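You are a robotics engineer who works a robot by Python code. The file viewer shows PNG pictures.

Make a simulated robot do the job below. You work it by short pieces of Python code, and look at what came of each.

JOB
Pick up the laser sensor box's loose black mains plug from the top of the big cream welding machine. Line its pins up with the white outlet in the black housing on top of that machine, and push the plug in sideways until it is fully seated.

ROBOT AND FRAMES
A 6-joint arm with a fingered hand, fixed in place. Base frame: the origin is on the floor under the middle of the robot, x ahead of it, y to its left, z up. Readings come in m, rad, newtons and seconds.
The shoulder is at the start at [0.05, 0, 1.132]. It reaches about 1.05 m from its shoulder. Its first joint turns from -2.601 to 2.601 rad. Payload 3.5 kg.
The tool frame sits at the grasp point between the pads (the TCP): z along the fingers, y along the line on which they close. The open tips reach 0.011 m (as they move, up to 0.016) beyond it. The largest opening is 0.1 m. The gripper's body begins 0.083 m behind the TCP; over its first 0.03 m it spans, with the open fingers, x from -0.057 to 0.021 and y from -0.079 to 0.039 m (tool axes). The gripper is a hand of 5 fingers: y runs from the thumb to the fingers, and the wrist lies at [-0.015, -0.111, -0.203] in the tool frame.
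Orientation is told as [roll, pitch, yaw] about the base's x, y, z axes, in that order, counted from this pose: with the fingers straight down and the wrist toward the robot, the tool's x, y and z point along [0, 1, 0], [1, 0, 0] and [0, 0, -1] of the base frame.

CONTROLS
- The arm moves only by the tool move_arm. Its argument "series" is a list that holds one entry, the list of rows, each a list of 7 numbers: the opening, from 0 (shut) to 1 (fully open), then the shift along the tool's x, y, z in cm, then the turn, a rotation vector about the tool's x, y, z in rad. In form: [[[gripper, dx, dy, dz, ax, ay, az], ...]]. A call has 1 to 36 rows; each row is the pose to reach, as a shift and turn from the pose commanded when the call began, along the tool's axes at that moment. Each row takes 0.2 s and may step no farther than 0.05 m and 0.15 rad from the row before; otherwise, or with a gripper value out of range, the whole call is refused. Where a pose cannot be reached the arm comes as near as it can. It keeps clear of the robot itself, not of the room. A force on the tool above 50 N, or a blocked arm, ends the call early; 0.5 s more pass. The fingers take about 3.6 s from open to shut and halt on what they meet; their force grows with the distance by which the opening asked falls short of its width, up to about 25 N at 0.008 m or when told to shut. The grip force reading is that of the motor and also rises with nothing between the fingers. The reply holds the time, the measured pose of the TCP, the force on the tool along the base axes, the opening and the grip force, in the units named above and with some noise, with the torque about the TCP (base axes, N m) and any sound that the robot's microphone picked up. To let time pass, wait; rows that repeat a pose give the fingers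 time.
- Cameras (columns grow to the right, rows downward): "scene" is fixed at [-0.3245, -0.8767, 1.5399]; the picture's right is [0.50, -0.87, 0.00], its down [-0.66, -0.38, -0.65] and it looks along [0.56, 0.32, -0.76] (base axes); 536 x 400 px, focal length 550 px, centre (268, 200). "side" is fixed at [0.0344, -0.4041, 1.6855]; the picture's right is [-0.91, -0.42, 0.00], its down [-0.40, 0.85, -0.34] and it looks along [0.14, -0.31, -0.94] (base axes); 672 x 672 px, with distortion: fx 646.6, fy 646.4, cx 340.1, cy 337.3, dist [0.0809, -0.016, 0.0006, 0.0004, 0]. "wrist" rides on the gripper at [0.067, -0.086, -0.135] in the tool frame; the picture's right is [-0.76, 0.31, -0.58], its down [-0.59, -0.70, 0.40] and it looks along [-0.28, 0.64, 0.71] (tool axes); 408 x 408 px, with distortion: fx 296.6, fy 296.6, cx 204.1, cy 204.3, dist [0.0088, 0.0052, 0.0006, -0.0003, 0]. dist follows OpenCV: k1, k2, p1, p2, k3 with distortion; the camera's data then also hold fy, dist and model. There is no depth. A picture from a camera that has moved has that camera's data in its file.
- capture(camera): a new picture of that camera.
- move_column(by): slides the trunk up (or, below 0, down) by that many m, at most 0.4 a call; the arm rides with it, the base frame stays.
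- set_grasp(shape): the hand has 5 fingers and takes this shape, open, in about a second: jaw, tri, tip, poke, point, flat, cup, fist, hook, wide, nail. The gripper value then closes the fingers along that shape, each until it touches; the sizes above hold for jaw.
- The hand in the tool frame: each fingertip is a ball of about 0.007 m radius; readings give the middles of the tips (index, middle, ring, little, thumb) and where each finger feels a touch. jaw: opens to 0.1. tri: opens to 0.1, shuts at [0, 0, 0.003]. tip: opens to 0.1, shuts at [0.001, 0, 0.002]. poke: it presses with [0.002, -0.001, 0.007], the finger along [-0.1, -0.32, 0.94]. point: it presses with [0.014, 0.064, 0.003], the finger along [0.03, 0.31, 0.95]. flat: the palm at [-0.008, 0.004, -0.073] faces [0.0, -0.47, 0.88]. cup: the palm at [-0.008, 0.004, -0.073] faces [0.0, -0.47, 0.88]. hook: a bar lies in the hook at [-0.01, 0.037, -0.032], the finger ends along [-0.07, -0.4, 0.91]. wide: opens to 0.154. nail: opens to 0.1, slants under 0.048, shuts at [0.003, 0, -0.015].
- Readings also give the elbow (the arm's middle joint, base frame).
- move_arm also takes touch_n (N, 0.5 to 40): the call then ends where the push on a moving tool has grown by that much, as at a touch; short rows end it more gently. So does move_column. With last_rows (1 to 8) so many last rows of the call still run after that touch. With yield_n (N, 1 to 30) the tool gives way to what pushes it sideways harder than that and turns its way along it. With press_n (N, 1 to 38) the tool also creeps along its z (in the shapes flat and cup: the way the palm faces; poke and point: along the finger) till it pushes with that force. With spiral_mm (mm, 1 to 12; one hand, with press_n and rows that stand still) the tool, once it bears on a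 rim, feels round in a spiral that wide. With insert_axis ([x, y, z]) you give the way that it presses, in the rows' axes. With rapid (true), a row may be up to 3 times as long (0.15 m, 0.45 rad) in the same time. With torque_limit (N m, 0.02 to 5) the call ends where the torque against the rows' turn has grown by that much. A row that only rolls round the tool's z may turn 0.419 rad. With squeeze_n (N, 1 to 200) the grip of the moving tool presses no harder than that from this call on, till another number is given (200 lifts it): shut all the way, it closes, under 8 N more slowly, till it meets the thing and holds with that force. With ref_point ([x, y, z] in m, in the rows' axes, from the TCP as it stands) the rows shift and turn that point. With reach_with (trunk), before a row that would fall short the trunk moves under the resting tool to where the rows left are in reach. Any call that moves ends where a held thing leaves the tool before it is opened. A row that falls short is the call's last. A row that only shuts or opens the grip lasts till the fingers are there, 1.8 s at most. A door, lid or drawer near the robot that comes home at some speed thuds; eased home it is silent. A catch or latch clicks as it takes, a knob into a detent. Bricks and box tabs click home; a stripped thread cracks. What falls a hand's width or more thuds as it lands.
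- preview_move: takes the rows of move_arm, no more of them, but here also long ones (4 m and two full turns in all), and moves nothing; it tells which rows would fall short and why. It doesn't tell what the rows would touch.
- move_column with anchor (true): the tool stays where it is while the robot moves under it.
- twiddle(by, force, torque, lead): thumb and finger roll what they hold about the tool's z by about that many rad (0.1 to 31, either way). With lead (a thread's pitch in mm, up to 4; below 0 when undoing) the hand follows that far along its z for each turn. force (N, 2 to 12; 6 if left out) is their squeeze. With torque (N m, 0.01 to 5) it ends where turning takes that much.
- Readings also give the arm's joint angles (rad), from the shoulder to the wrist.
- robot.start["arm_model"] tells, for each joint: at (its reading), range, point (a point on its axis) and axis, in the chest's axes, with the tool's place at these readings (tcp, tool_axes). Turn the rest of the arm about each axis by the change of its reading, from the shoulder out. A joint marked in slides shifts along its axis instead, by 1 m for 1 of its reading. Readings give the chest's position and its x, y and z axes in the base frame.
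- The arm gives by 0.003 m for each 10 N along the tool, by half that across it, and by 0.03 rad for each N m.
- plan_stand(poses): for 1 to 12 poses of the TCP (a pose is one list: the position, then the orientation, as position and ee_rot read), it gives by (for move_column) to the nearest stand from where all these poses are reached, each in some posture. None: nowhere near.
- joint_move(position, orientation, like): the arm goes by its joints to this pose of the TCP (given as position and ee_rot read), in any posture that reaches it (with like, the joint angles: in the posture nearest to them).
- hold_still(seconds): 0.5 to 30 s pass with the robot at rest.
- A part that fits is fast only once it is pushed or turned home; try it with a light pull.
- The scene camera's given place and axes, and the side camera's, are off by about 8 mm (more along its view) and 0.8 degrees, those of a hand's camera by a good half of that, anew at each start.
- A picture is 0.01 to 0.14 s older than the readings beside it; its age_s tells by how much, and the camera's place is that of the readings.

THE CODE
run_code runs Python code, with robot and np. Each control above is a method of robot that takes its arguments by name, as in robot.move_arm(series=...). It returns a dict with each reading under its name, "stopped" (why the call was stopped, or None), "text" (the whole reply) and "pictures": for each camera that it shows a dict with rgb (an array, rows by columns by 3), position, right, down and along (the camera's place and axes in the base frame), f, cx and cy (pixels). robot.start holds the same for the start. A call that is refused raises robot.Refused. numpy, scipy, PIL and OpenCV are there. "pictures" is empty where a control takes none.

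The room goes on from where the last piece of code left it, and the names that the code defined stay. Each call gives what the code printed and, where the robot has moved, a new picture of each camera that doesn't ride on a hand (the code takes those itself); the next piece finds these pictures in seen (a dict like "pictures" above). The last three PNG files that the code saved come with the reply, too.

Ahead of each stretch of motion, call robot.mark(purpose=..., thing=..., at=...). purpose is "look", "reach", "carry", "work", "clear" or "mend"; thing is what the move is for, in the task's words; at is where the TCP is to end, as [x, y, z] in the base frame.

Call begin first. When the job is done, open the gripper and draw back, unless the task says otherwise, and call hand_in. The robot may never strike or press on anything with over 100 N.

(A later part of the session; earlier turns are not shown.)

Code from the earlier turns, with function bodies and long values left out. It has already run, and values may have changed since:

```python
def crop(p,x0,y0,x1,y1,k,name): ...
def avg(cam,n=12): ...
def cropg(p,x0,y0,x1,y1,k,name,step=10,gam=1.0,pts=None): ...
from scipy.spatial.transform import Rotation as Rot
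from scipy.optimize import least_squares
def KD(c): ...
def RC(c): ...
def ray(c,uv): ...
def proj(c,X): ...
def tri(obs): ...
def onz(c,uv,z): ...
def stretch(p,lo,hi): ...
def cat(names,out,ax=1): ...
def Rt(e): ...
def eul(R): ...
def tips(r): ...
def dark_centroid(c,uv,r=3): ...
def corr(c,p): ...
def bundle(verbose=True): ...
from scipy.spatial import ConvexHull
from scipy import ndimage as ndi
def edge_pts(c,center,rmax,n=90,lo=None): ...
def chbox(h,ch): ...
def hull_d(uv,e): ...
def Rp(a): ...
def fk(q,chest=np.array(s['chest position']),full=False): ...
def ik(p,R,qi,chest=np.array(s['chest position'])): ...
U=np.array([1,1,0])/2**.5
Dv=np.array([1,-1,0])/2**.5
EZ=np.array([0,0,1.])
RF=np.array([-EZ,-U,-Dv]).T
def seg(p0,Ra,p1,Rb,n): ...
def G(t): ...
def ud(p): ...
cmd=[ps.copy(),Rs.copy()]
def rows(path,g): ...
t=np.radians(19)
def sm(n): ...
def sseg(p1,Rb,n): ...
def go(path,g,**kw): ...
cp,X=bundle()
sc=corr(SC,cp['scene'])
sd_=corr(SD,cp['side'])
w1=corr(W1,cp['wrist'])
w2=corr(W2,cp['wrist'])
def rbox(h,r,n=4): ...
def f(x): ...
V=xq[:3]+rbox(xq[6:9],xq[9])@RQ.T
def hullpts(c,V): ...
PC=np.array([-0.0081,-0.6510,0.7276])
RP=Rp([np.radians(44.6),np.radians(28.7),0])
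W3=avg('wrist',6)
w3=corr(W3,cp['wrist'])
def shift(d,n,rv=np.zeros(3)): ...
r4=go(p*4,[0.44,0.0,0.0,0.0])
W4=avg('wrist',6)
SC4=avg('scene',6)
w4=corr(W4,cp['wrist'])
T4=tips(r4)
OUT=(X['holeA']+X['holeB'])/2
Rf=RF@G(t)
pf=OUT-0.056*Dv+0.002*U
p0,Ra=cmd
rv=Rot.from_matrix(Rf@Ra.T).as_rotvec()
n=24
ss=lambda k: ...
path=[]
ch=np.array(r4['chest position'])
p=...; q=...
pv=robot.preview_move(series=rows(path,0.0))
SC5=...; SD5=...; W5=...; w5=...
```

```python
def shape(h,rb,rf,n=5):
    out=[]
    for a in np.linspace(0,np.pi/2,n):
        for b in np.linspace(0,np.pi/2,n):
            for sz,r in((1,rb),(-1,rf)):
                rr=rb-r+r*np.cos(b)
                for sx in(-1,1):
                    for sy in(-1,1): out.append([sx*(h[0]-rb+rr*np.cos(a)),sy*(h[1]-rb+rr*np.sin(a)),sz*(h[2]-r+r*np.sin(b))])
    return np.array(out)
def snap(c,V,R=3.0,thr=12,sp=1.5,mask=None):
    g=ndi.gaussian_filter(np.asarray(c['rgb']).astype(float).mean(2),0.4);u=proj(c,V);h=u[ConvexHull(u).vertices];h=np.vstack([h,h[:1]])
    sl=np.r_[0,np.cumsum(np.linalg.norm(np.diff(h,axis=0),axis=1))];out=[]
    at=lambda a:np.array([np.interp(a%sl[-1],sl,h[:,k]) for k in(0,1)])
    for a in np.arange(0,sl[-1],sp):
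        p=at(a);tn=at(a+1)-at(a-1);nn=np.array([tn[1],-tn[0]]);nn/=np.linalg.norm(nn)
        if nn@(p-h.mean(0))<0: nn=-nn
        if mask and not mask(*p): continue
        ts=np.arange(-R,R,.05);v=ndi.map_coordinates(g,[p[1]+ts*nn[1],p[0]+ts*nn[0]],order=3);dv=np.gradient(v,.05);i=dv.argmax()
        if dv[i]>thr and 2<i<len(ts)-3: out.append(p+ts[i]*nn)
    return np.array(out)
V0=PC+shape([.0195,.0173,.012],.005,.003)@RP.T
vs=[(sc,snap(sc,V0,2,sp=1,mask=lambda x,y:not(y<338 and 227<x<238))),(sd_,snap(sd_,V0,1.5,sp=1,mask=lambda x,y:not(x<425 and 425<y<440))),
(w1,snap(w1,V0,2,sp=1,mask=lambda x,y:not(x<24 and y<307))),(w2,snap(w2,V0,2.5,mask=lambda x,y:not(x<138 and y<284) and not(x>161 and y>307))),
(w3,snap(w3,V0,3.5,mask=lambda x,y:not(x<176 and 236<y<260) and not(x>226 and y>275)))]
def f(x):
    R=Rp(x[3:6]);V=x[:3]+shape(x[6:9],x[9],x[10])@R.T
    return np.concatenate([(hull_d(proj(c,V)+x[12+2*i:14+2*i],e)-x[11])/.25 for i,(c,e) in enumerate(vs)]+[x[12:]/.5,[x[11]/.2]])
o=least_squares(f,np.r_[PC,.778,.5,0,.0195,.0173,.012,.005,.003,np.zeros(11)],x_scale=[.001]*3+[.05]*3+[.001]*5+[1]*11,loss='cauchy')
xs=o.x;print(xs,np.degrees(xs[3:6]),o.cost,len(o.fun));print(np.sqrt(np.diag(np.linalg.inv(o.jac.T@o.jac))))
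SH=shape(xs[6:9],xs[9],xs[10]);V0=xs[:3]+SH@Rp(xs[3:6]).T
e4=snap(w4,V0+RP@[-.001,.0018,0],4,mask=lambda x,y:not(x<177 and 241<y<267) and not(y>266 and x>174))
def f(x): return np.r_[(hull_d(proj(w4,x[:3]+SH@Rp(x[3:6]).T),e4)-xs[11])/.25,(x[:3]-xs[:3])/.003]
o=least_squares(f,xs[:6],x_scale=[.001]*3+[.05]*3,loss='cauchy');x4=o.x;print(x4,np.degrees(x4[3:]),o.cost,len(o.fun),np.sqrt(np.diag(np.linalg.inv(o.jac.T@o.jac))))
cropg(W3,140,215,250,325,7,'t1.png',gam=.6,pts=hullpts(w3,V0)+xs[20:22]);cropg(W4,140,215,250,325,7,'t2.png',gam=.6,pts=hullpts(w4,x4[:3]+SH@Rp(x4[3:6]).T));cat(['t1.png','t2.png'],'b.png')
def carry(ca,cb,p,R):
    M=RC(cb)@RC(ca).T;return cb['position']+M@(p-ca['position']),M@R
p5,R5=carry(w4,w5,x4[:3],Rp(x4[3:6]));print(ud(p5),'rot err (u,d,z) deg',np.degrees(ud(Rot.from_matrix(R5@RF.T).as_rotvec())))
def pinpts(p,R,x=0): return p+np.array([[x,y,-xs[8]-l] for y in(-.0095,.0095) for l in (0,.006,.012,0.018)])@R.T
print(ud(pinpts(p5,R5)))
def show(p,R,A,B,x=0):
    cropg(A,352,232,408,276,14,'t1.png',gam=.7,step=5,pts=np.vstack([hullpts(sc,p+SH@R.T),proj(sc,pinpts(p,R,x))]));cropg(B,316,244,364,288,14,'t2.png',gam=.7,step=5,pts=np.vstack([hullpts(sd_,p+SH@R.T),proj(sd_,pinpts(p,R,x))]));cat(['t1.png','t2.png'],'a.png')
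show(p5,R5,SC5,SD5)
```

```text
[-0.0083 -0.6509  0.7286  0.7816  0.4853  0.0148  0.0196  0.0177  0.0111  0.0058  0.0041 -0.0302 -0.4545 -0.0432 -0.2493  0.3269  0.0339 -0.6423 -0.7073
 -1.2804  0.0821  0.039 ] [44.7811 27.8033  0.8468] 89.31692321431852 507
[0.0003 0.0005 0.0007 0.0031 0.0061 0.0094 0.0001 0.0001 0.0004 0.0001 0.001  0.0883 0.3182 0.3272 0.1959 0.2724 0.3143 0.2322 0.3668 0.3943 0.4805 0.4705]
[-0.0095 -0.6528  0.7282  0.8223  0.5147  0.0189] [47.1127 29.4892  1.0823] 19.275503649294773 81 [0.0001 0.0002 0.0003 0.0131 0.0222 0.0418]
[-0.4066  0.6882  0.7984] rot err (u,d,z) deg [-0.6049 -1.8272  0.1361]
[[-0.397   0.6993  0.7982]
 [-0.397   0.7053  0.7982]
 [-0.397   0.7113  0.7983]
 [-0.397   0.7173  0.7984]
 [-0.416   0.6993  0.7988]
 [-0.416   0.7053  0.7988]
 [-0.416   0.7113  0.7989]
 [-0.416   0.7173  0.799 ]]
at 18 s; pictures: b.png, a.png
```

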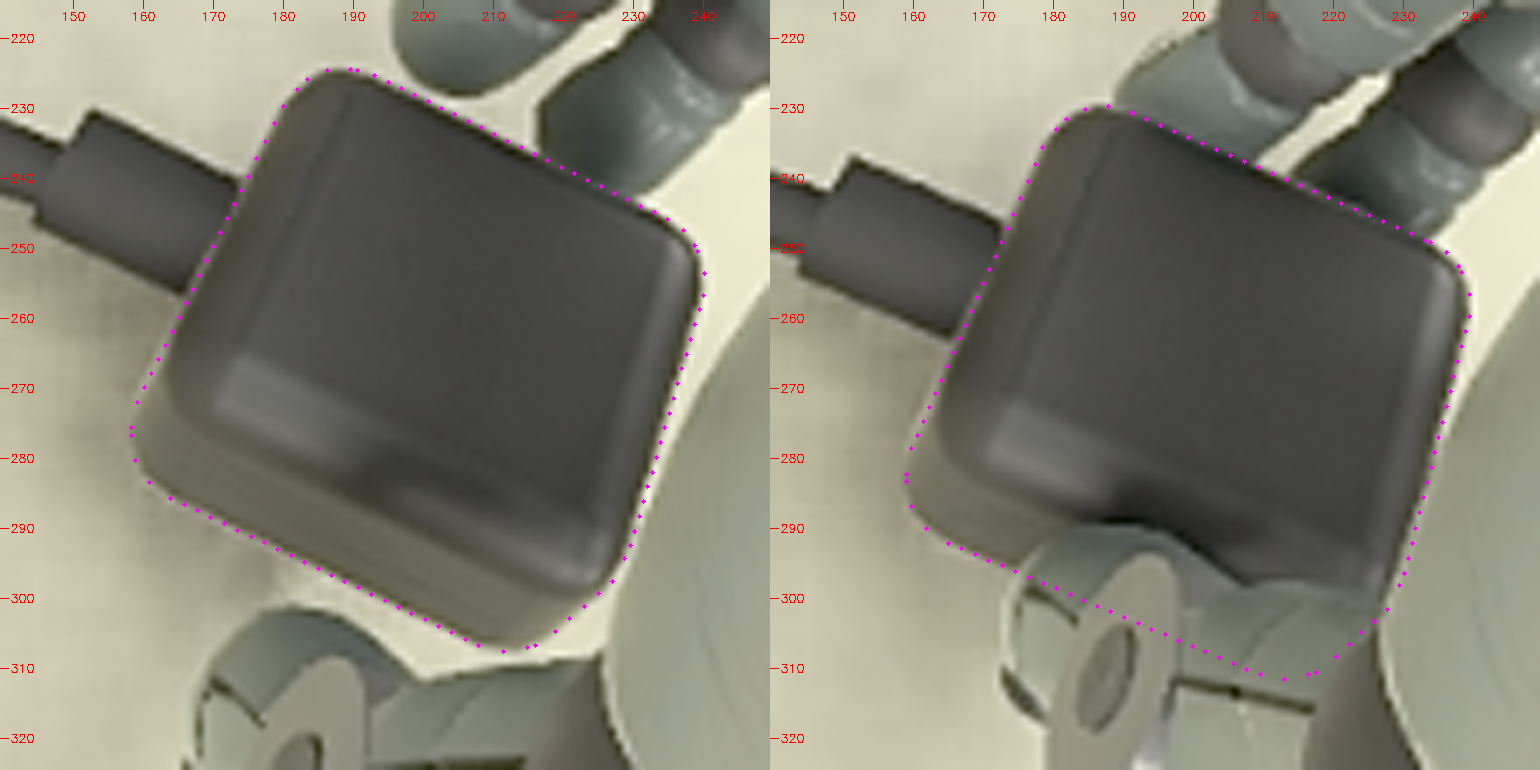

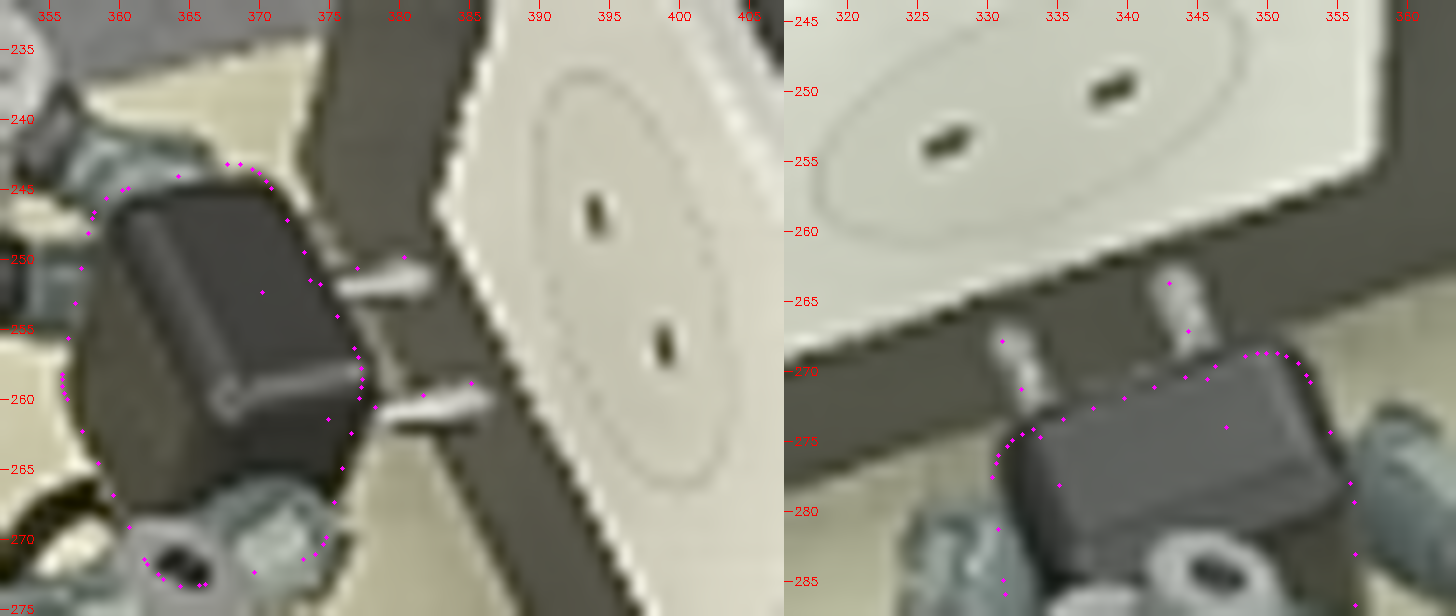

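```python
def ond(c,uv,d):
    o,r=ray(c,uv);return o+r*(d-o@Dv)/(r@Dv)
def ring(c,mask=lambda x,y:True,r0=.0245):
    g=np.asarray(c['rgb']).mean(2);pts=[]
    for a in np.linspace(0,2*np.pi,120,endpoint=False):
        rr=np.arange(r0-.004,r0+.004,.00005);Q=OUT+rr[:,None]*(np.cos(a)*U+np.sin(a)*EZ);u=proj(c,Q)
        if not all(mask(*k) for k in u[::10]) or u.min()<2: continue
        v=ndi.map_coordinates(g,[u[:,1],u[:,0]],order=3);i=v.argmin()
        if v.min()>90 and 10<i<len(v)-10: pts.append(ud(Q[i]-OUT)[[0,2]])
    pts=np.array(pts);o=least_squares(lambda x:(np.linalg.norm(pts-x[:2],axis=1)-x[2])/.0002,[0,0,r0],loss='cauchy',x_scale=.001);return o.x,len(pts),o.cost
for c in (w1,w2,sc,sd_): print(ring(c))
print(ring(w5,lambda x,y:(x<156 and y>280) or (x<168 and y>300) or (y>330 and x<196)))
# plate edges in the close view
g=np.asarray(W5['rgb']).mean(2)
for nm,ax,oth,sg,rg in[('bottom',EZ,U,-1,(-.033,.012)),('near',U,EZ,-1,(-.033,.033)),('top',EZ,U,1,(-.034,-.022))]:
    e=[]
    for k in np.linspace(*rg,12):
        rr=np.arange(.034,.048,.00005);Q=OUT+k*oth+sg*rr[:,None]*ax;u=proj(w5,Q);v=ndi.map_coordinates(g,[u[:,1],u[:,0]],order=3);e.append((k,sg*rr[np.gradient(v).argmin()]))
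    e=np.array(e);print(nm,np.polyfit(e[:,0],e[:,1],1))
print(np.asarray(SC5['rgb']).mean(2)[247:265,373:390].round().astype(int))
print(np.asarray(SD5['rgb']).mean(2)[260:275,328:349].round().astype(int))
```

```text
(array([-0.0001,  0.0001,  0.024 ]), 120, np.float64(58.727425746301705))
(array([0.0001, 0.0001, 0.0245]), 93, np.float64(10.817859163385133))
(array([0.0001, 0.    , 0.0242]), 119, np.float64(110.13940462650555))
(array([0.0001, 0.0002, 0.0238]), 120, np.float64(91.76458395097552))
(array([ 0.0011, -0.0002,  0.0247]), 43, np.float64(5.665632376980679))
bottom [-0.0027 -0.0418]
near [-0.0019 -0.042 ]
top [0.     0.0407]
[[ 64  72  50  54  57  55  54  55  53  46 140 201 183 181 179 178 179]
 [ 27  95  87  53  53  54  53  53  54  45  49 217 186 180 179 177 180]
 [ 26  57  91  51  49  51  48  47  49  51  40 136 198 180 177 176 178]
 [ 31  29 111  93  49  42  64  89  70  45  39  47 218 182 177 176 177]
 [ 36  25  42  57  66  88 120 155 168 119  46  38 134 195 175 174 175]
 [ 37  32  32 153 172 168 168 162 150 103  47  42  47 218 179 173 173]
 [ 37  36  23  54  72  44  46  40  65  45  50  49  39 129 189 174 173]
 [ 37  37  32  26  83  86  59  49  50  51  53  52  44  46 214 179 175]
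 [ 36  36  36  28  47  99  59  50  53  53  52  53  49  41 132 188 178]
 [ 35  35  35  31  25  84  76  49  53  54  54  53  53  46  39 151 182]
 [ 34  36  38  41  37  38 100  47  51  54  54  52  54  51  44 135 193]
 [ 54  64  74  83 106  42 106  91  49  49  50  46  47  48  47  40 151]
 [ 83  77  66  55  47  23  93  89  38  42  81  80 113  70  47  44 144]
 [ 38  35  32  29  25  13  57 106 109 157 160 177 174 147  72  44  41]
 [ 26  26  24  23  16  46 176 199 195 193 181 139 100  85  54  49  44]
 [ 22  22  24  22  19  74 115  50  29  30  28  33  31  57  51  53  46]
 [ 24  24  23  17  22 107 122 119 114 113  34  52  52  54  52  53  51]
 [ 23  24  23  15  68 158 136 122 125 134  66  45  52  54  53  55  53]]
[[155 158 157 158 159 158 163 167 169 173 174 180 184 191 189 150  98  77  45  36  40]
 [165 167 167 167 166 163 166 169 175 184 189 187 140 102  47  42  35  41  45  47  48]
 [172 171 172 170 170 169 175 175 167 159  80  28  32  37  39  48  49  44  47  49  48]
 [172 173 179 183 183 157 120  99  37  33  38  42  45  42  65 114 114  64  43  48  47]
 [182 187 159 112  82  61  31  38  42  45  47  47  47  45  92 123 152 109  40  46  48]
 [136  42  41  37  36  42  46  47  48  48  47  46  47  41  74 125 147 110  46  46  48]
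 [ 34  37  41  47  44  42  46  47  47  47  46  46  47  45  54 108 133 156  66  42  48]
 [ 46  45  50  92  88  64  42  47  48  48  47  46  46  46  41  74 126 125  84  43  52]
 [ 47  45  62 128 137 105  38  46  48  48  47  46  46  47  44  44 133 108  93  49  42]
 [ 47  45  52  99 128 112  49  44  48  49  49  47  46  46  45  56  82  49  35  46  62]
 [ 49  48  44  62  96 170  84  44  47  48  49  51  52  75  61  48  41  52  64  70  65]
 [ 49  49  47  48  85 150  91  56  46  59  63  57  60  51  52  59  65  66  64  63  65]
 [ 49  49  48  44  69 127 105  68  45  47  53  54  60  62  63  63  62  62  63  64  66]
 [ 46  46  44  44  51  77  36  34  50  63  67  63  63  62  62  62  63  64  65  66  66]
 [ 48  52  67  77  42  28  56  65  66  61  62  62  62  61  63  63  63  63  65  66  67]]
at 18 s; pictures: none, as the robot has not moved
```

```python
tip5=-0.4075*U+0.7195*Dv+0.7968*EZ
def shift_about(d,n,rv,c):
    M=Rot.from_rotvec(rv).as_matrix();return sseg(c+M@(cmd[0]-c)+d,M@cmd[1],n)
path=shift_about(-0.001*U+0.0175*Dv+0.0034*EZ,5,np.radians(2.0)*Dv,tip5)
robot.mark(purpose='carry',thing='black mains plug, pins lined up with the white outlet',at=[float(v) for v in path[-1][0]])
r6=go(path+path[-1:],0.0)
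W6=avg('wrist',10);SC6=avg('scene',16);SD6=avg('side',16);w6=corr(W6,cp['wrist'])
tip6,R6=carry(w5,w6,tip5,R5);print('tip-OUT',ud(tip6-OUT),np.degrees(ud(Rot.from_matrix(R6@RF.T).as_rotvec())))
axl=np.array([X[h]-k*Dv for h in('holeA','holeB') for k in (0,.005,.01,.015)])
cropg(SC6,368,234,412,272,18,'t1.png',gam=1,step=5,pts=proj(sc,axl));cropg(SD6,316,240,358,278,18,'t2.png',gam=1,step=5,pts=proj(sd_,axl));cat(['t1.png','t2.png'],'a.png')
cropg(W6,0,130,280,408,3.5,'b.png',step=20,gam=.7)
```

```text
clock: 19.1
position: [0.2061, -0.7835, 0.802]
ee_rot: [-1.236, -0.028, 0.784]
contact_force: [-2.8, 0.0, -1.2]
torque: [0.0, 0.09, -0.04]
gripper_width: 0.0245
finger_force: 25.1
shape: tri
fingertips: [[0.0075, 0.02, 0.004], [-0.0096, 0.0203, 0.0042], [-0.0228, -0.0205, -0.0542], [-0.0313, -0.0171, -0.0622], [0.0001, -0.0251, 0.0034]]
touch: [[0.0083, 0.0159, 0.0039], [-0.0099, 0.0168, 0.0039], -, -, [-0.0007, -0.0198, 0.0023]]
joint angles: [1.646, 1.623, 0.0, 0.253, 1.321, -1.552, -2.855]
elbow: [0.0029, -0.6315, 0.8777]
joints allow a turn about the tool's z of: [2.618, -0.175]
trunk travel left (down, up): [-0.337, 0.373]
chest position: [-0.0007, -0.0009, 0.8431]
chest axes: [[1.0, -0.0001, 0.0008], [0.0001, 1.0, 0.0013], [-0.0008, -0.0013, 1.0]]
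stopped None err [-0.0021  0.0012 -0.0017] [-0.0026  0.0071 -0.0013]
tip-OUT [-0.0015 -0.0048  0.0002] [-0.6244 -0.1008 -0.0951]
at 19 s; pictures: scene, side, a.png, b.png
```

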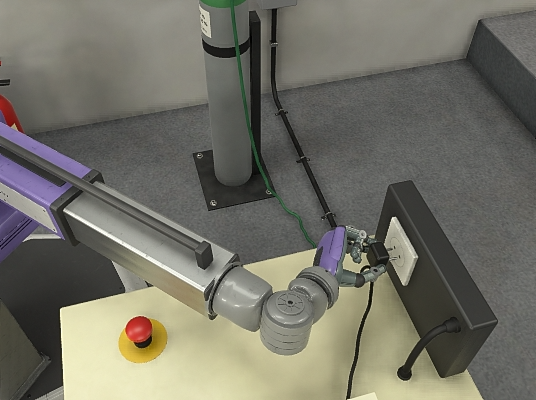

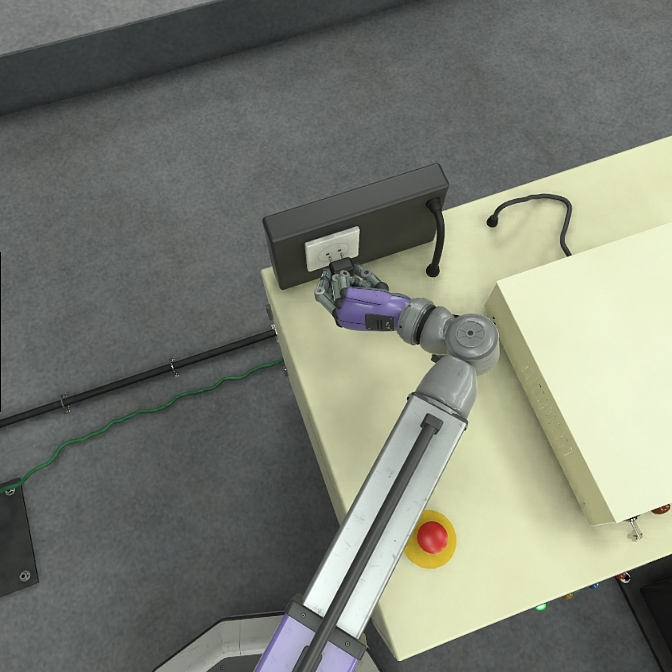

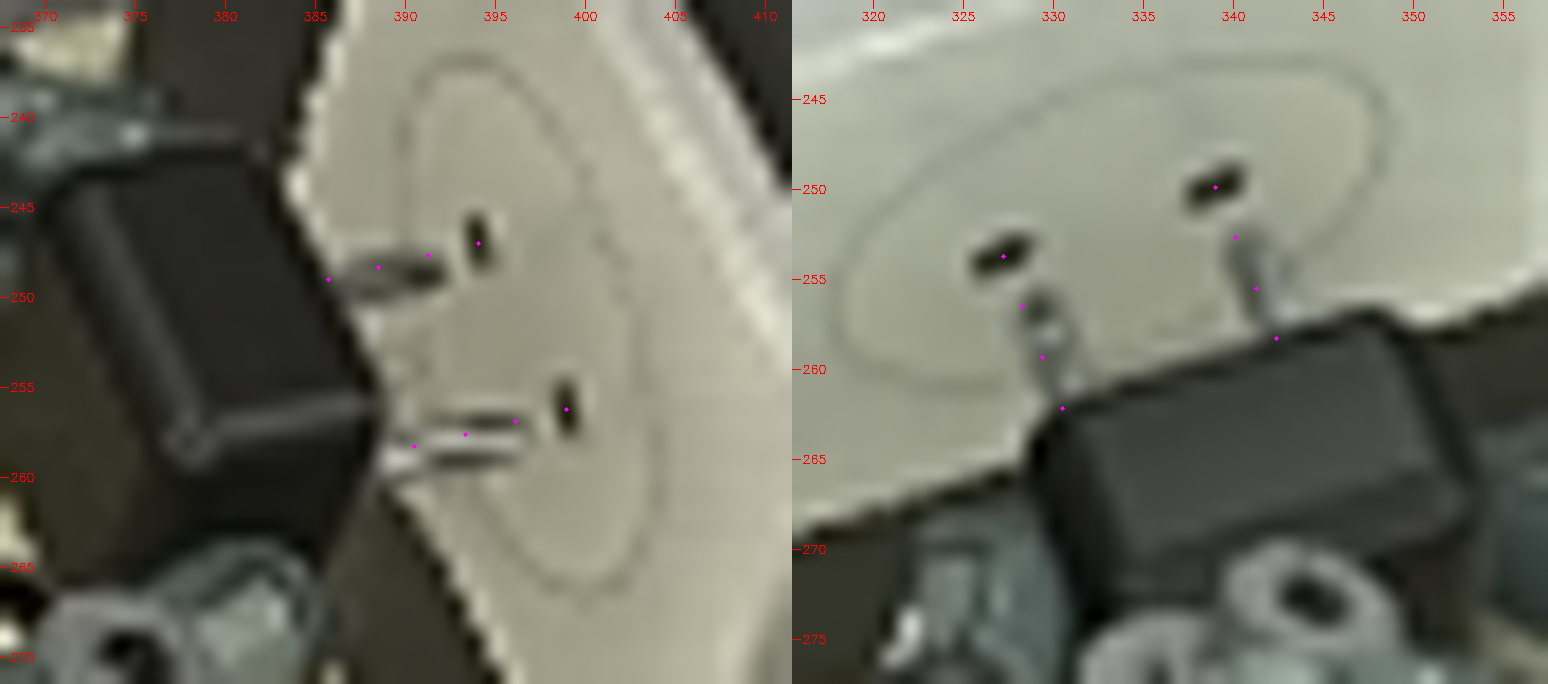

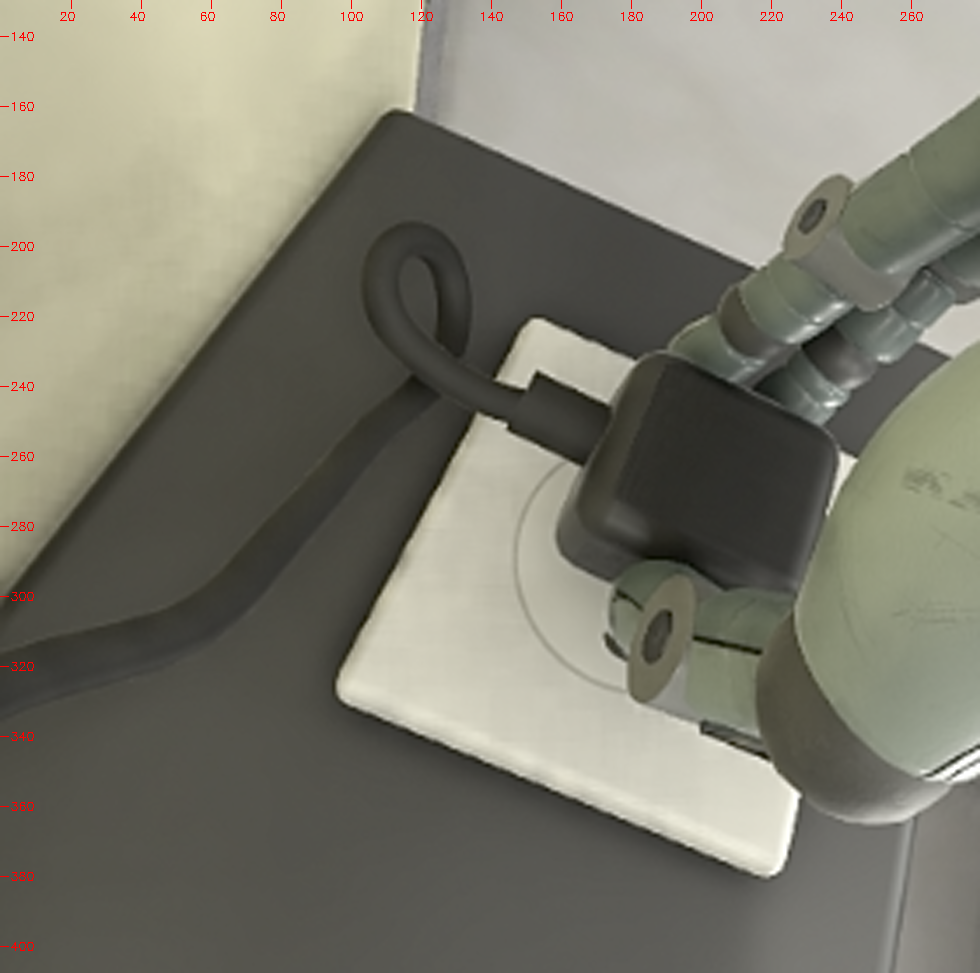

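```python
p0,Ra=cmd[0].copy(),cmd[1].copy()
path=[(p0+0.0012*U-0.0002*EZ+k*Dv,Ra) for k in (0.001,0.0025,0.004,0.0055,0.007,0.009,0.011,0.013,0.015,0.017,0.019,0.021,0.023,0.025,0.026)]
robot.mark(purpose='work',thing='black mains plug into the white outlet',at=[float(v) for v in np.array(r6['position'])+0.023*Dv+0.0012*U])
r7=go(path,0.0,touch_n=12)
def look(r):
    W=avg('wrist',6);A=avg('scene',10);B=avg('side',10);w=corr(W,cp['wrist'])
    tp,R=carry(w5,w,tip5,R5);print('tip-OUT',ud(tp-OUT),np.degrees(ud(Rot.from_matrix(R@RF.T).as_rotvec())),'F',ud(r['contact_force']),'T',ud(r['torque']))
    cropg(A,368,230,412,272,18,'t1.png',gam=.8,step=5,pts=proj(sc,axl));cropg(B,314,236,358,278,18,'t2.png',gam=.8,step=5,pts=proj(sd_,axl));cat(['t1.png','t2.png'],'a.png')
    cropg(W,0,130,280,408,3.5,'b.png',step=20,gam=.7);return W,A,B
W7,SC7,SD7=look(r7)
```

```text
clock: 21.9
position: [0.217, -0.7932, 0.8011]
ee_rot: [-1.238, -0.027, 0.786]
contact_force: [-0.7, -3.0, -0.8]
torque: [-0.01, 0.12, -0.03]
gripper_width: 0.0241
finger_force: 24.9
shape: tri
fingertips: [[0.0079, 0.0192, 0.0036], [-0.0096, 0.0203, 0.0042], [-0.0228, -0.0205, -0.0542], [-0.0313, -0.0171, -0.0622], [-0.0009, -0.0252, 0.0038]]
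touch: [[0.0077, 0.0147, 0.0043], [-0.0093, 0.016, 0.0034], -, -, [-0.0012, -0.0202, 0.0034]]
joint angles: [1.632, 1.621, 0.0, 0.262, 1.321, -1.538, -2.854]
elbow: [0.0139, -0.6399, 0.8765]
joints allow a turn about the tool's z of: [2.618, -0.175]
trunk travel left (down, up): [-0.338, 0.372]
chest position: [-0.0004, -0.0012, 0.8431]
chest axes: [[1.0, 0.0004, 0.0006], [-0.0004, 1.0, 0.0015], [-0.0006, -0.0015, 1.0]]
stopped in row 12: the force on the tool changed by as much as was asked; the commanded pose now lies on the row's line, as far along as the tool got
stopped stopped in row 12: the force on the tool changed by as much as was asked; the commanded pose now lies on the row's line, as far along as the tool got err [-0.0105  0.009  -0.0024] [-0.0048  0.0064  0.0006]
tip-OUT [-0.0006  0.0095  0.0004] [-0.7439 -0.1306  0.1208] F [-2.6163  1.6263 -0.8   ] T [ 0.0778 -0.0919 -0.03  ]
at 22 s; pictures: scene, side, a.png, b.png
```

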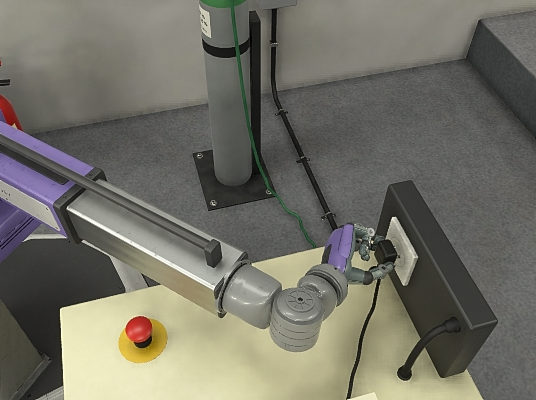

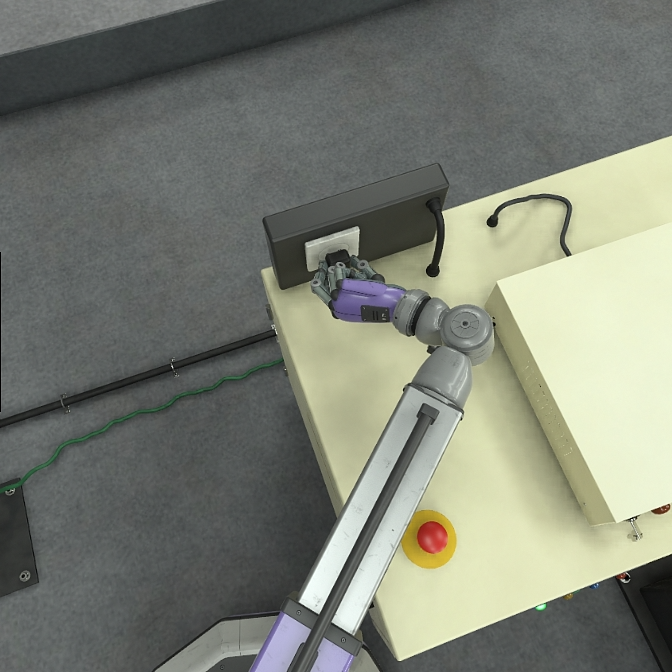

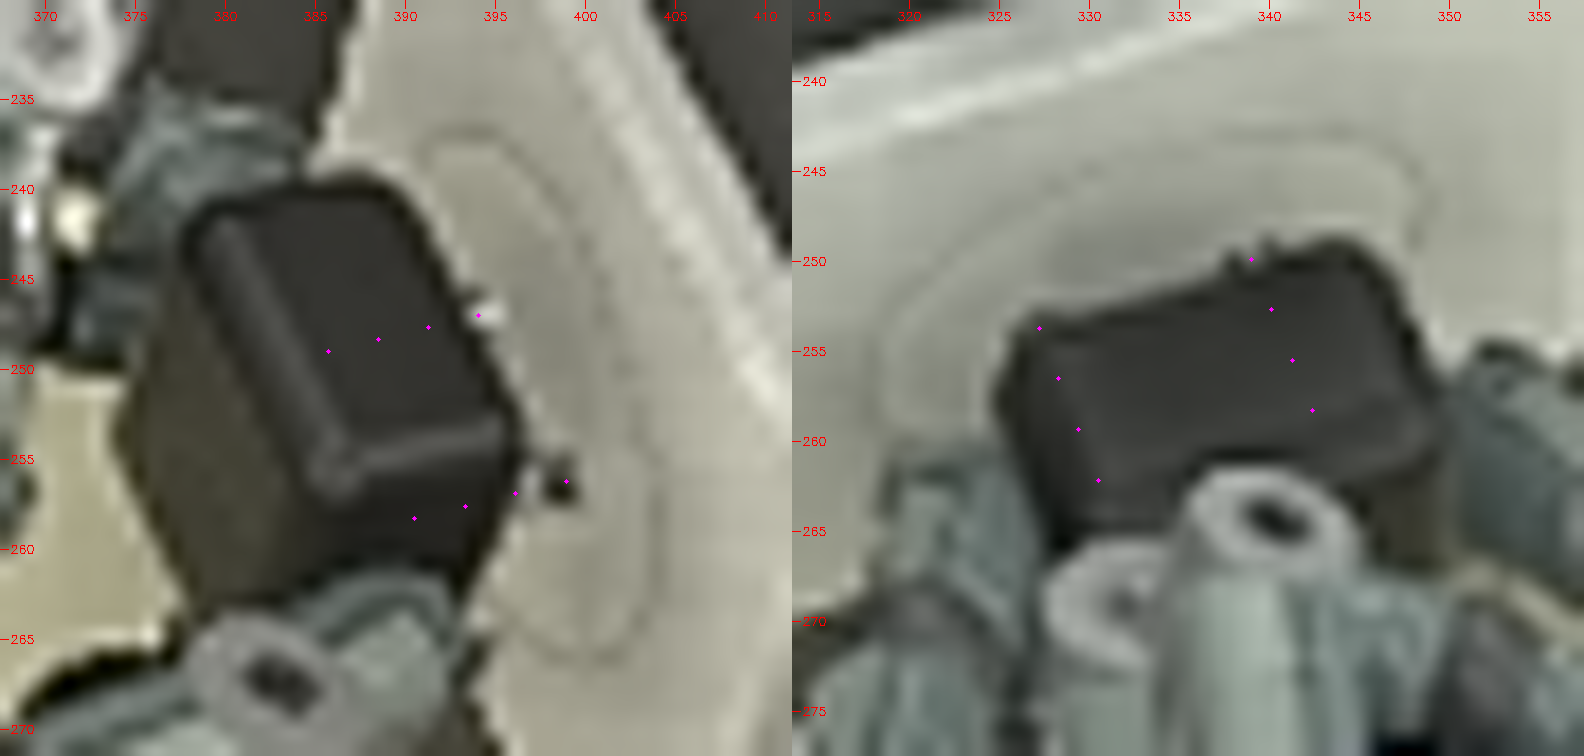

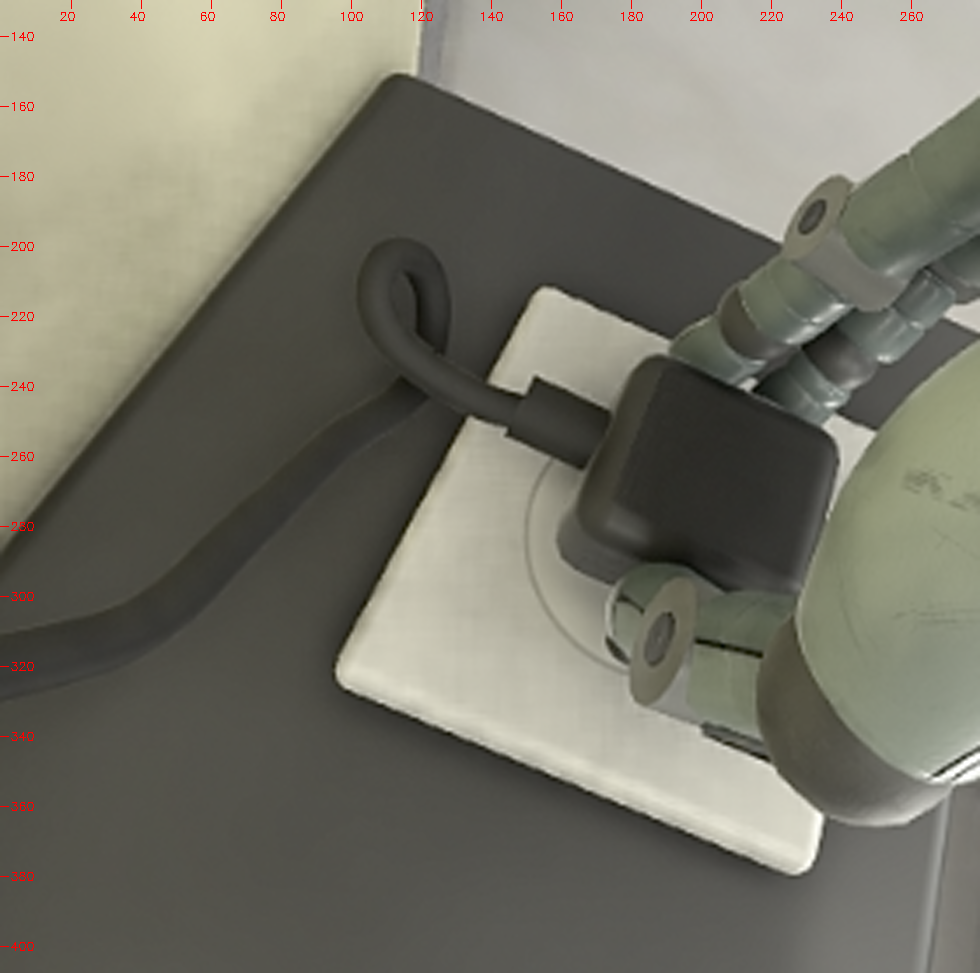

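```python
p0,Ra=cmd[0].copy(),cmd[1].copy()
path=[(p0+k*Dv+min(k/.008,1)*(-0.0009*EZ+0.0003*U),Ra) for k in np.arange(1,11)*0.002]
r8=go(path,0.0,touch_n=30)
W8,SC8,SD8=look(r8)
```

```text
clock: 24.4
position: [0.2239, -0.8005, 0.8015]
ee_rot: [-1.234, -0.024, 0.788]
contact_force: [-16.2, 12.6, -3.7]
torque: [-0.11, 0.22, -0.06]
gripper_width: 0.0256
finger_force: 25.0
shape: tri
fingertips: [[0.0079, 0.0192, 0.0036], [-0.0093, 0.0203, 0.0036], [-0.0228, -0.0205, -0.0542], [-0.0313, -0.0171, -0.0622], [0.001, -0.025, 0.0026]]
touch: [[0.0081, 0.0159, 0.0035], [-0.0096, 0.016, 0.0035], -, -, [0.0009, -0.0212, 0.0016]]
joint angles: [1.62, 1.621, 0.0, 0.269, 1.314, -1.525, -2.852]
elbow: [0.0165, -0.6467, 0.8742]
joints allow a turn about the tool's z of: [2.618, -0.175]
trunk travel left (down, up): [-0.338, 0.372]
chest position: [-0.001, 0.0009, 0.8426]
chest axes: [[1.0, -0.0001, 0.0019], [0.0001, 1.0, 0.0004], [-0.0019, -0.0004, 1.0]]
heard: snap
stopped None err [-0.0075  0.0066  0.0013] [0.0007 0.0049 0.0021]
tip-OUT [0.0018 0.0194 0.0001] [-0.5995 -0.2329  0.1023] F [ -2.5456 -20.3647  -3.7   ] T [ 0.0778 -0.2333 -0.06  ]
at 24 s; pictures: scene, side, a.png, b.png
```

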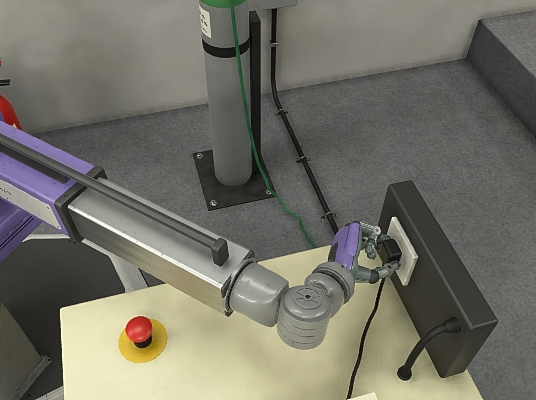

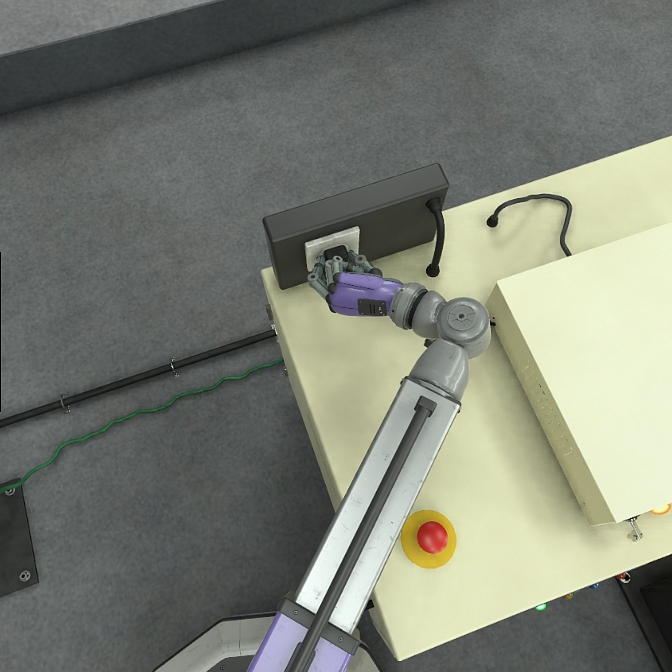

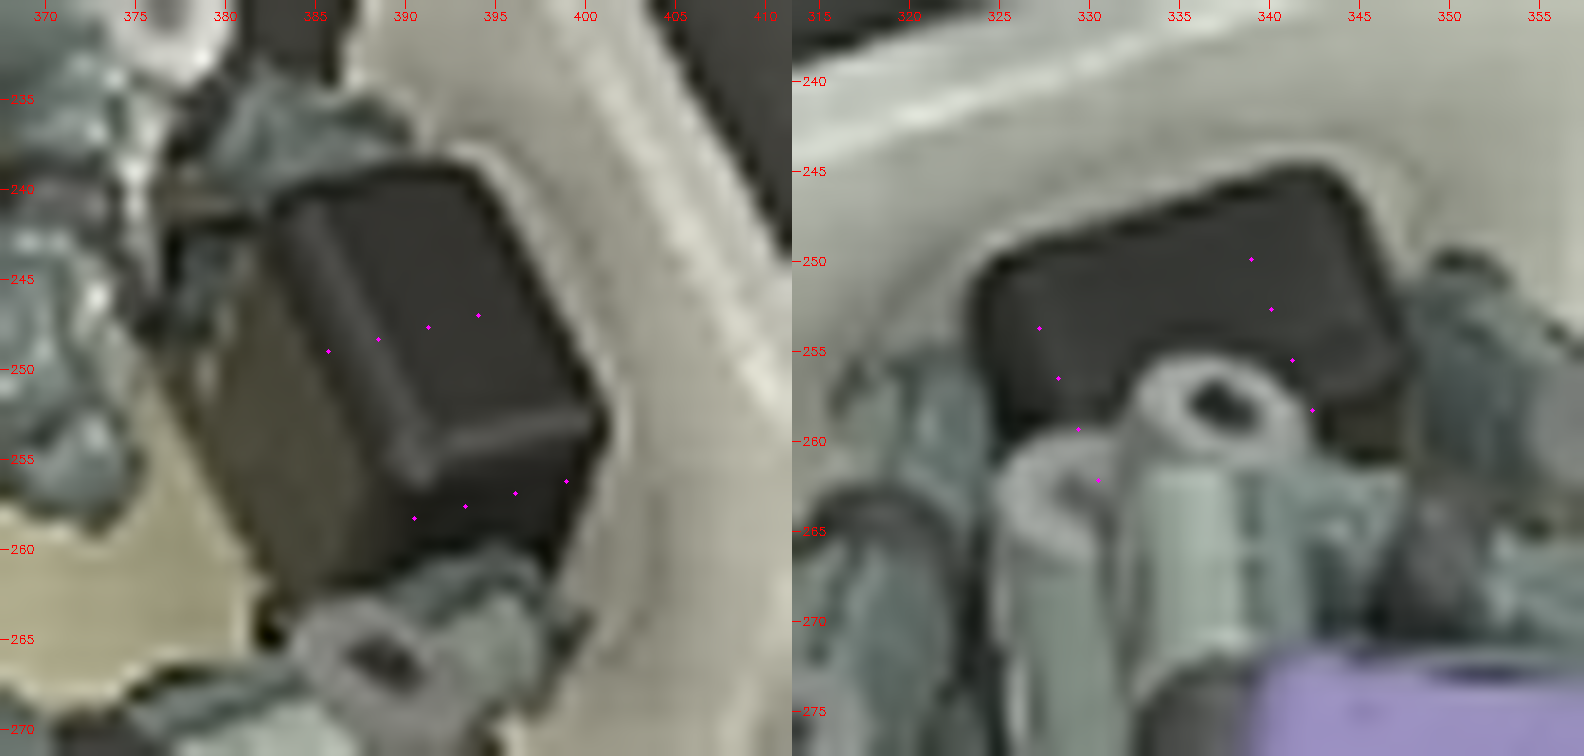

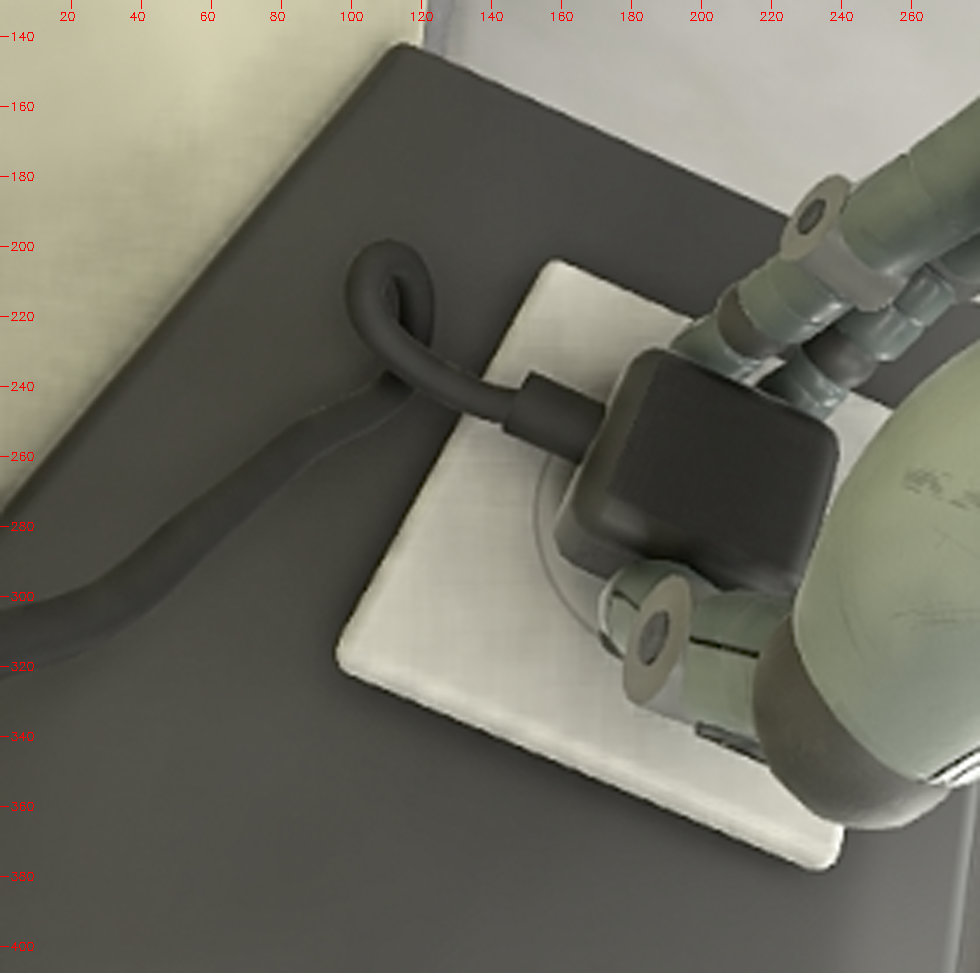

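```python
def gap(A,B,guess):
    a=corr(A,cp['scene']);b=corr(B,cp['side']);pc=OUT-(xs[8]+guess)*Dv;V=pc+SH@RF.T
    ca=proj(a,pc)[0];cb=proj(b,pc)[0]
    ea=snap(a,V,2,thr=25,sp=.7,mask=lambda x,y:x>ca[0]+2 and y<ca[1]+3);eb=snap(b,V,2,thr=25,sp=.7,mask=lambda x,y:y<cb[1]-6)
    def f(x):
        V=pc+x[0]*U+x[1]*Dv+x[2]*EZ+SH@RF.T;return np.r_[hull_d(proj(a,V),ea)/.25,hull_d(proj(b,V),eb)/.25,x[2]/.0002]
    o=least_squares(f,[0,0,0],x_scale=.001,loss='cauchy');print('gap',guess-o.x[1],o.x,len(ea),len(eb),o.cost)
gap(SC7,SD7,.009);gap(SC8,SD8,0)
w8=corr(W8,cp['wrist']);x=ring(w8,lambda x,y:(x<159 and y>268) or (x<170 and y>297));print(x)
Vs=OUT+0.0011*U-xs[8]*Dv+SH@RF.T
cropg(W8,135,215,250,325,8,'b.png',gam=.7,pts=hullpts(w8,Vs))
show(OUT-xs[8]*Dv,RF,SC8,SD8)
```

```text
gap 0.008328426375484976 [-0.0002  0.0007  0.0001] 30 45 24.576230921946795
gap 0.0005823605229498266 [ 0.0002 -0.0006  0.    ] 31 46 9.647573364973217
Traceback (most recent call last):
  File "code25", line 10, in <module>
    w8=corr(W8,cp['wrist']);x=ring(w8,lambda x,y:(x<159 and y>268) or (x<170 and y>297));print(x)
                              ~~~~^^^^^^^^^^^^^^^^^^^^^^^^^^^^^^^^^^^^^^^^^^^^^^^^^^^^^^
  File "code21", line 11, in ring
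    pts=np.array(pts);o=least_squares(lambda x:(np.linalg.norm(pts-x[:2],axis=1)-x[2])/.0002,[0,0,r0],loss='cauchy',x_scale=.001);return o.x,len(pts),o.cost
                        ~~~~~~~~~~~~~^^^^^^^^^^^^^^^^^^^^^^^^^^^^^^^^^^^^^^^^^^^^^^^^^^^^^^^^^^^^^^^^^^^^^^^^^^^^^^^^^^^^^^^^^^^^
  File "code21", line 11, in <lambda>
    pts=np.array(pts);o=least_squares(lambda x:(np.linalg.norm(pts-x[:2],axis=1)-x[2])/.0002,[0,0,r0],loss='cauchy',x_scale=.001);return o.x,len(pts),o.cost
                                                               ~~~^~~~~~
ValueError: operands could not be broadcast together with shapes (0,) (2,)
at 24 s; pictures: none, as the robot has not moved
```

```python
p0,Ra=cmd[0].copy(),cmd[1].copy()
path=[(p0+k*Dv,Ra) for k in (0.001,0.002,0.003,0.004,0.004,0.004)]
r9=go(path,0.0,touch_n=16)
W9,SC9,SD9=look(r9);gap(SC9,SD9,0)
```

```text
clock: 25.7
position: [0.2253, -0.8007, 0.8009]
ee_rot: [-1.233, -0.024, 0.788]
contact_force: [-22.2, 19.8, -5.0]
mean force: [-22.62, 19.23, -5.4]
torque: [-0.1, 0.25, 0.02]
gripper_width: 0.0261
finger_force: 25.5
shape: tri
fingertips: [[0.0079, 0.0192, 0.0036], [-0.0093, 0.0203, 0.0036], [-0.0228, -0.0205, -0.0542], [-0.0313, -0.0171, -0.0622], [0.001, -0.025, 0.0026]]
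touch: [[0.0074, 0.015, 0.0037], [-0.0091, 0.0153, 0.0033], -, -, [0.0007, -0.0208, 0.0024]]
joint angles: [1.616, 1.62, 0.0, 0.271, 1.314, -1.525, -2.852]
elbow: [0.0181, -0.6522, 0.8726]
joints allow a turn about the tool's z of: [2.618, -0.175]
trunk travel left (down, up): [-0.338, 0.372]
chest position: [-0.0014, 0.0013, 0.8425]
chest axes: [[1.0, -0.0003, 0.0023], [0.0003, 1.0, -0.0001], [-0.0023, 0.0001, 1.0]]
stopped None err [-0.0089  0.0093  0.0007] [0.0014 0.0057 0.0021]
tip-OUT [-0.0011  0.0216 -0.0014] [-0.4435 -0.407   0.1683] F [ -1.6971 -29.6985  -5.    ] T [ 0.1061 -0.2475  0.02  ]
gap 0.0003750280951311025 [-0.0001 -0.0004 -0.    ] 31 46 10.762259193259425
at 26 s; pictures: scene, side, a.png, b.png
```

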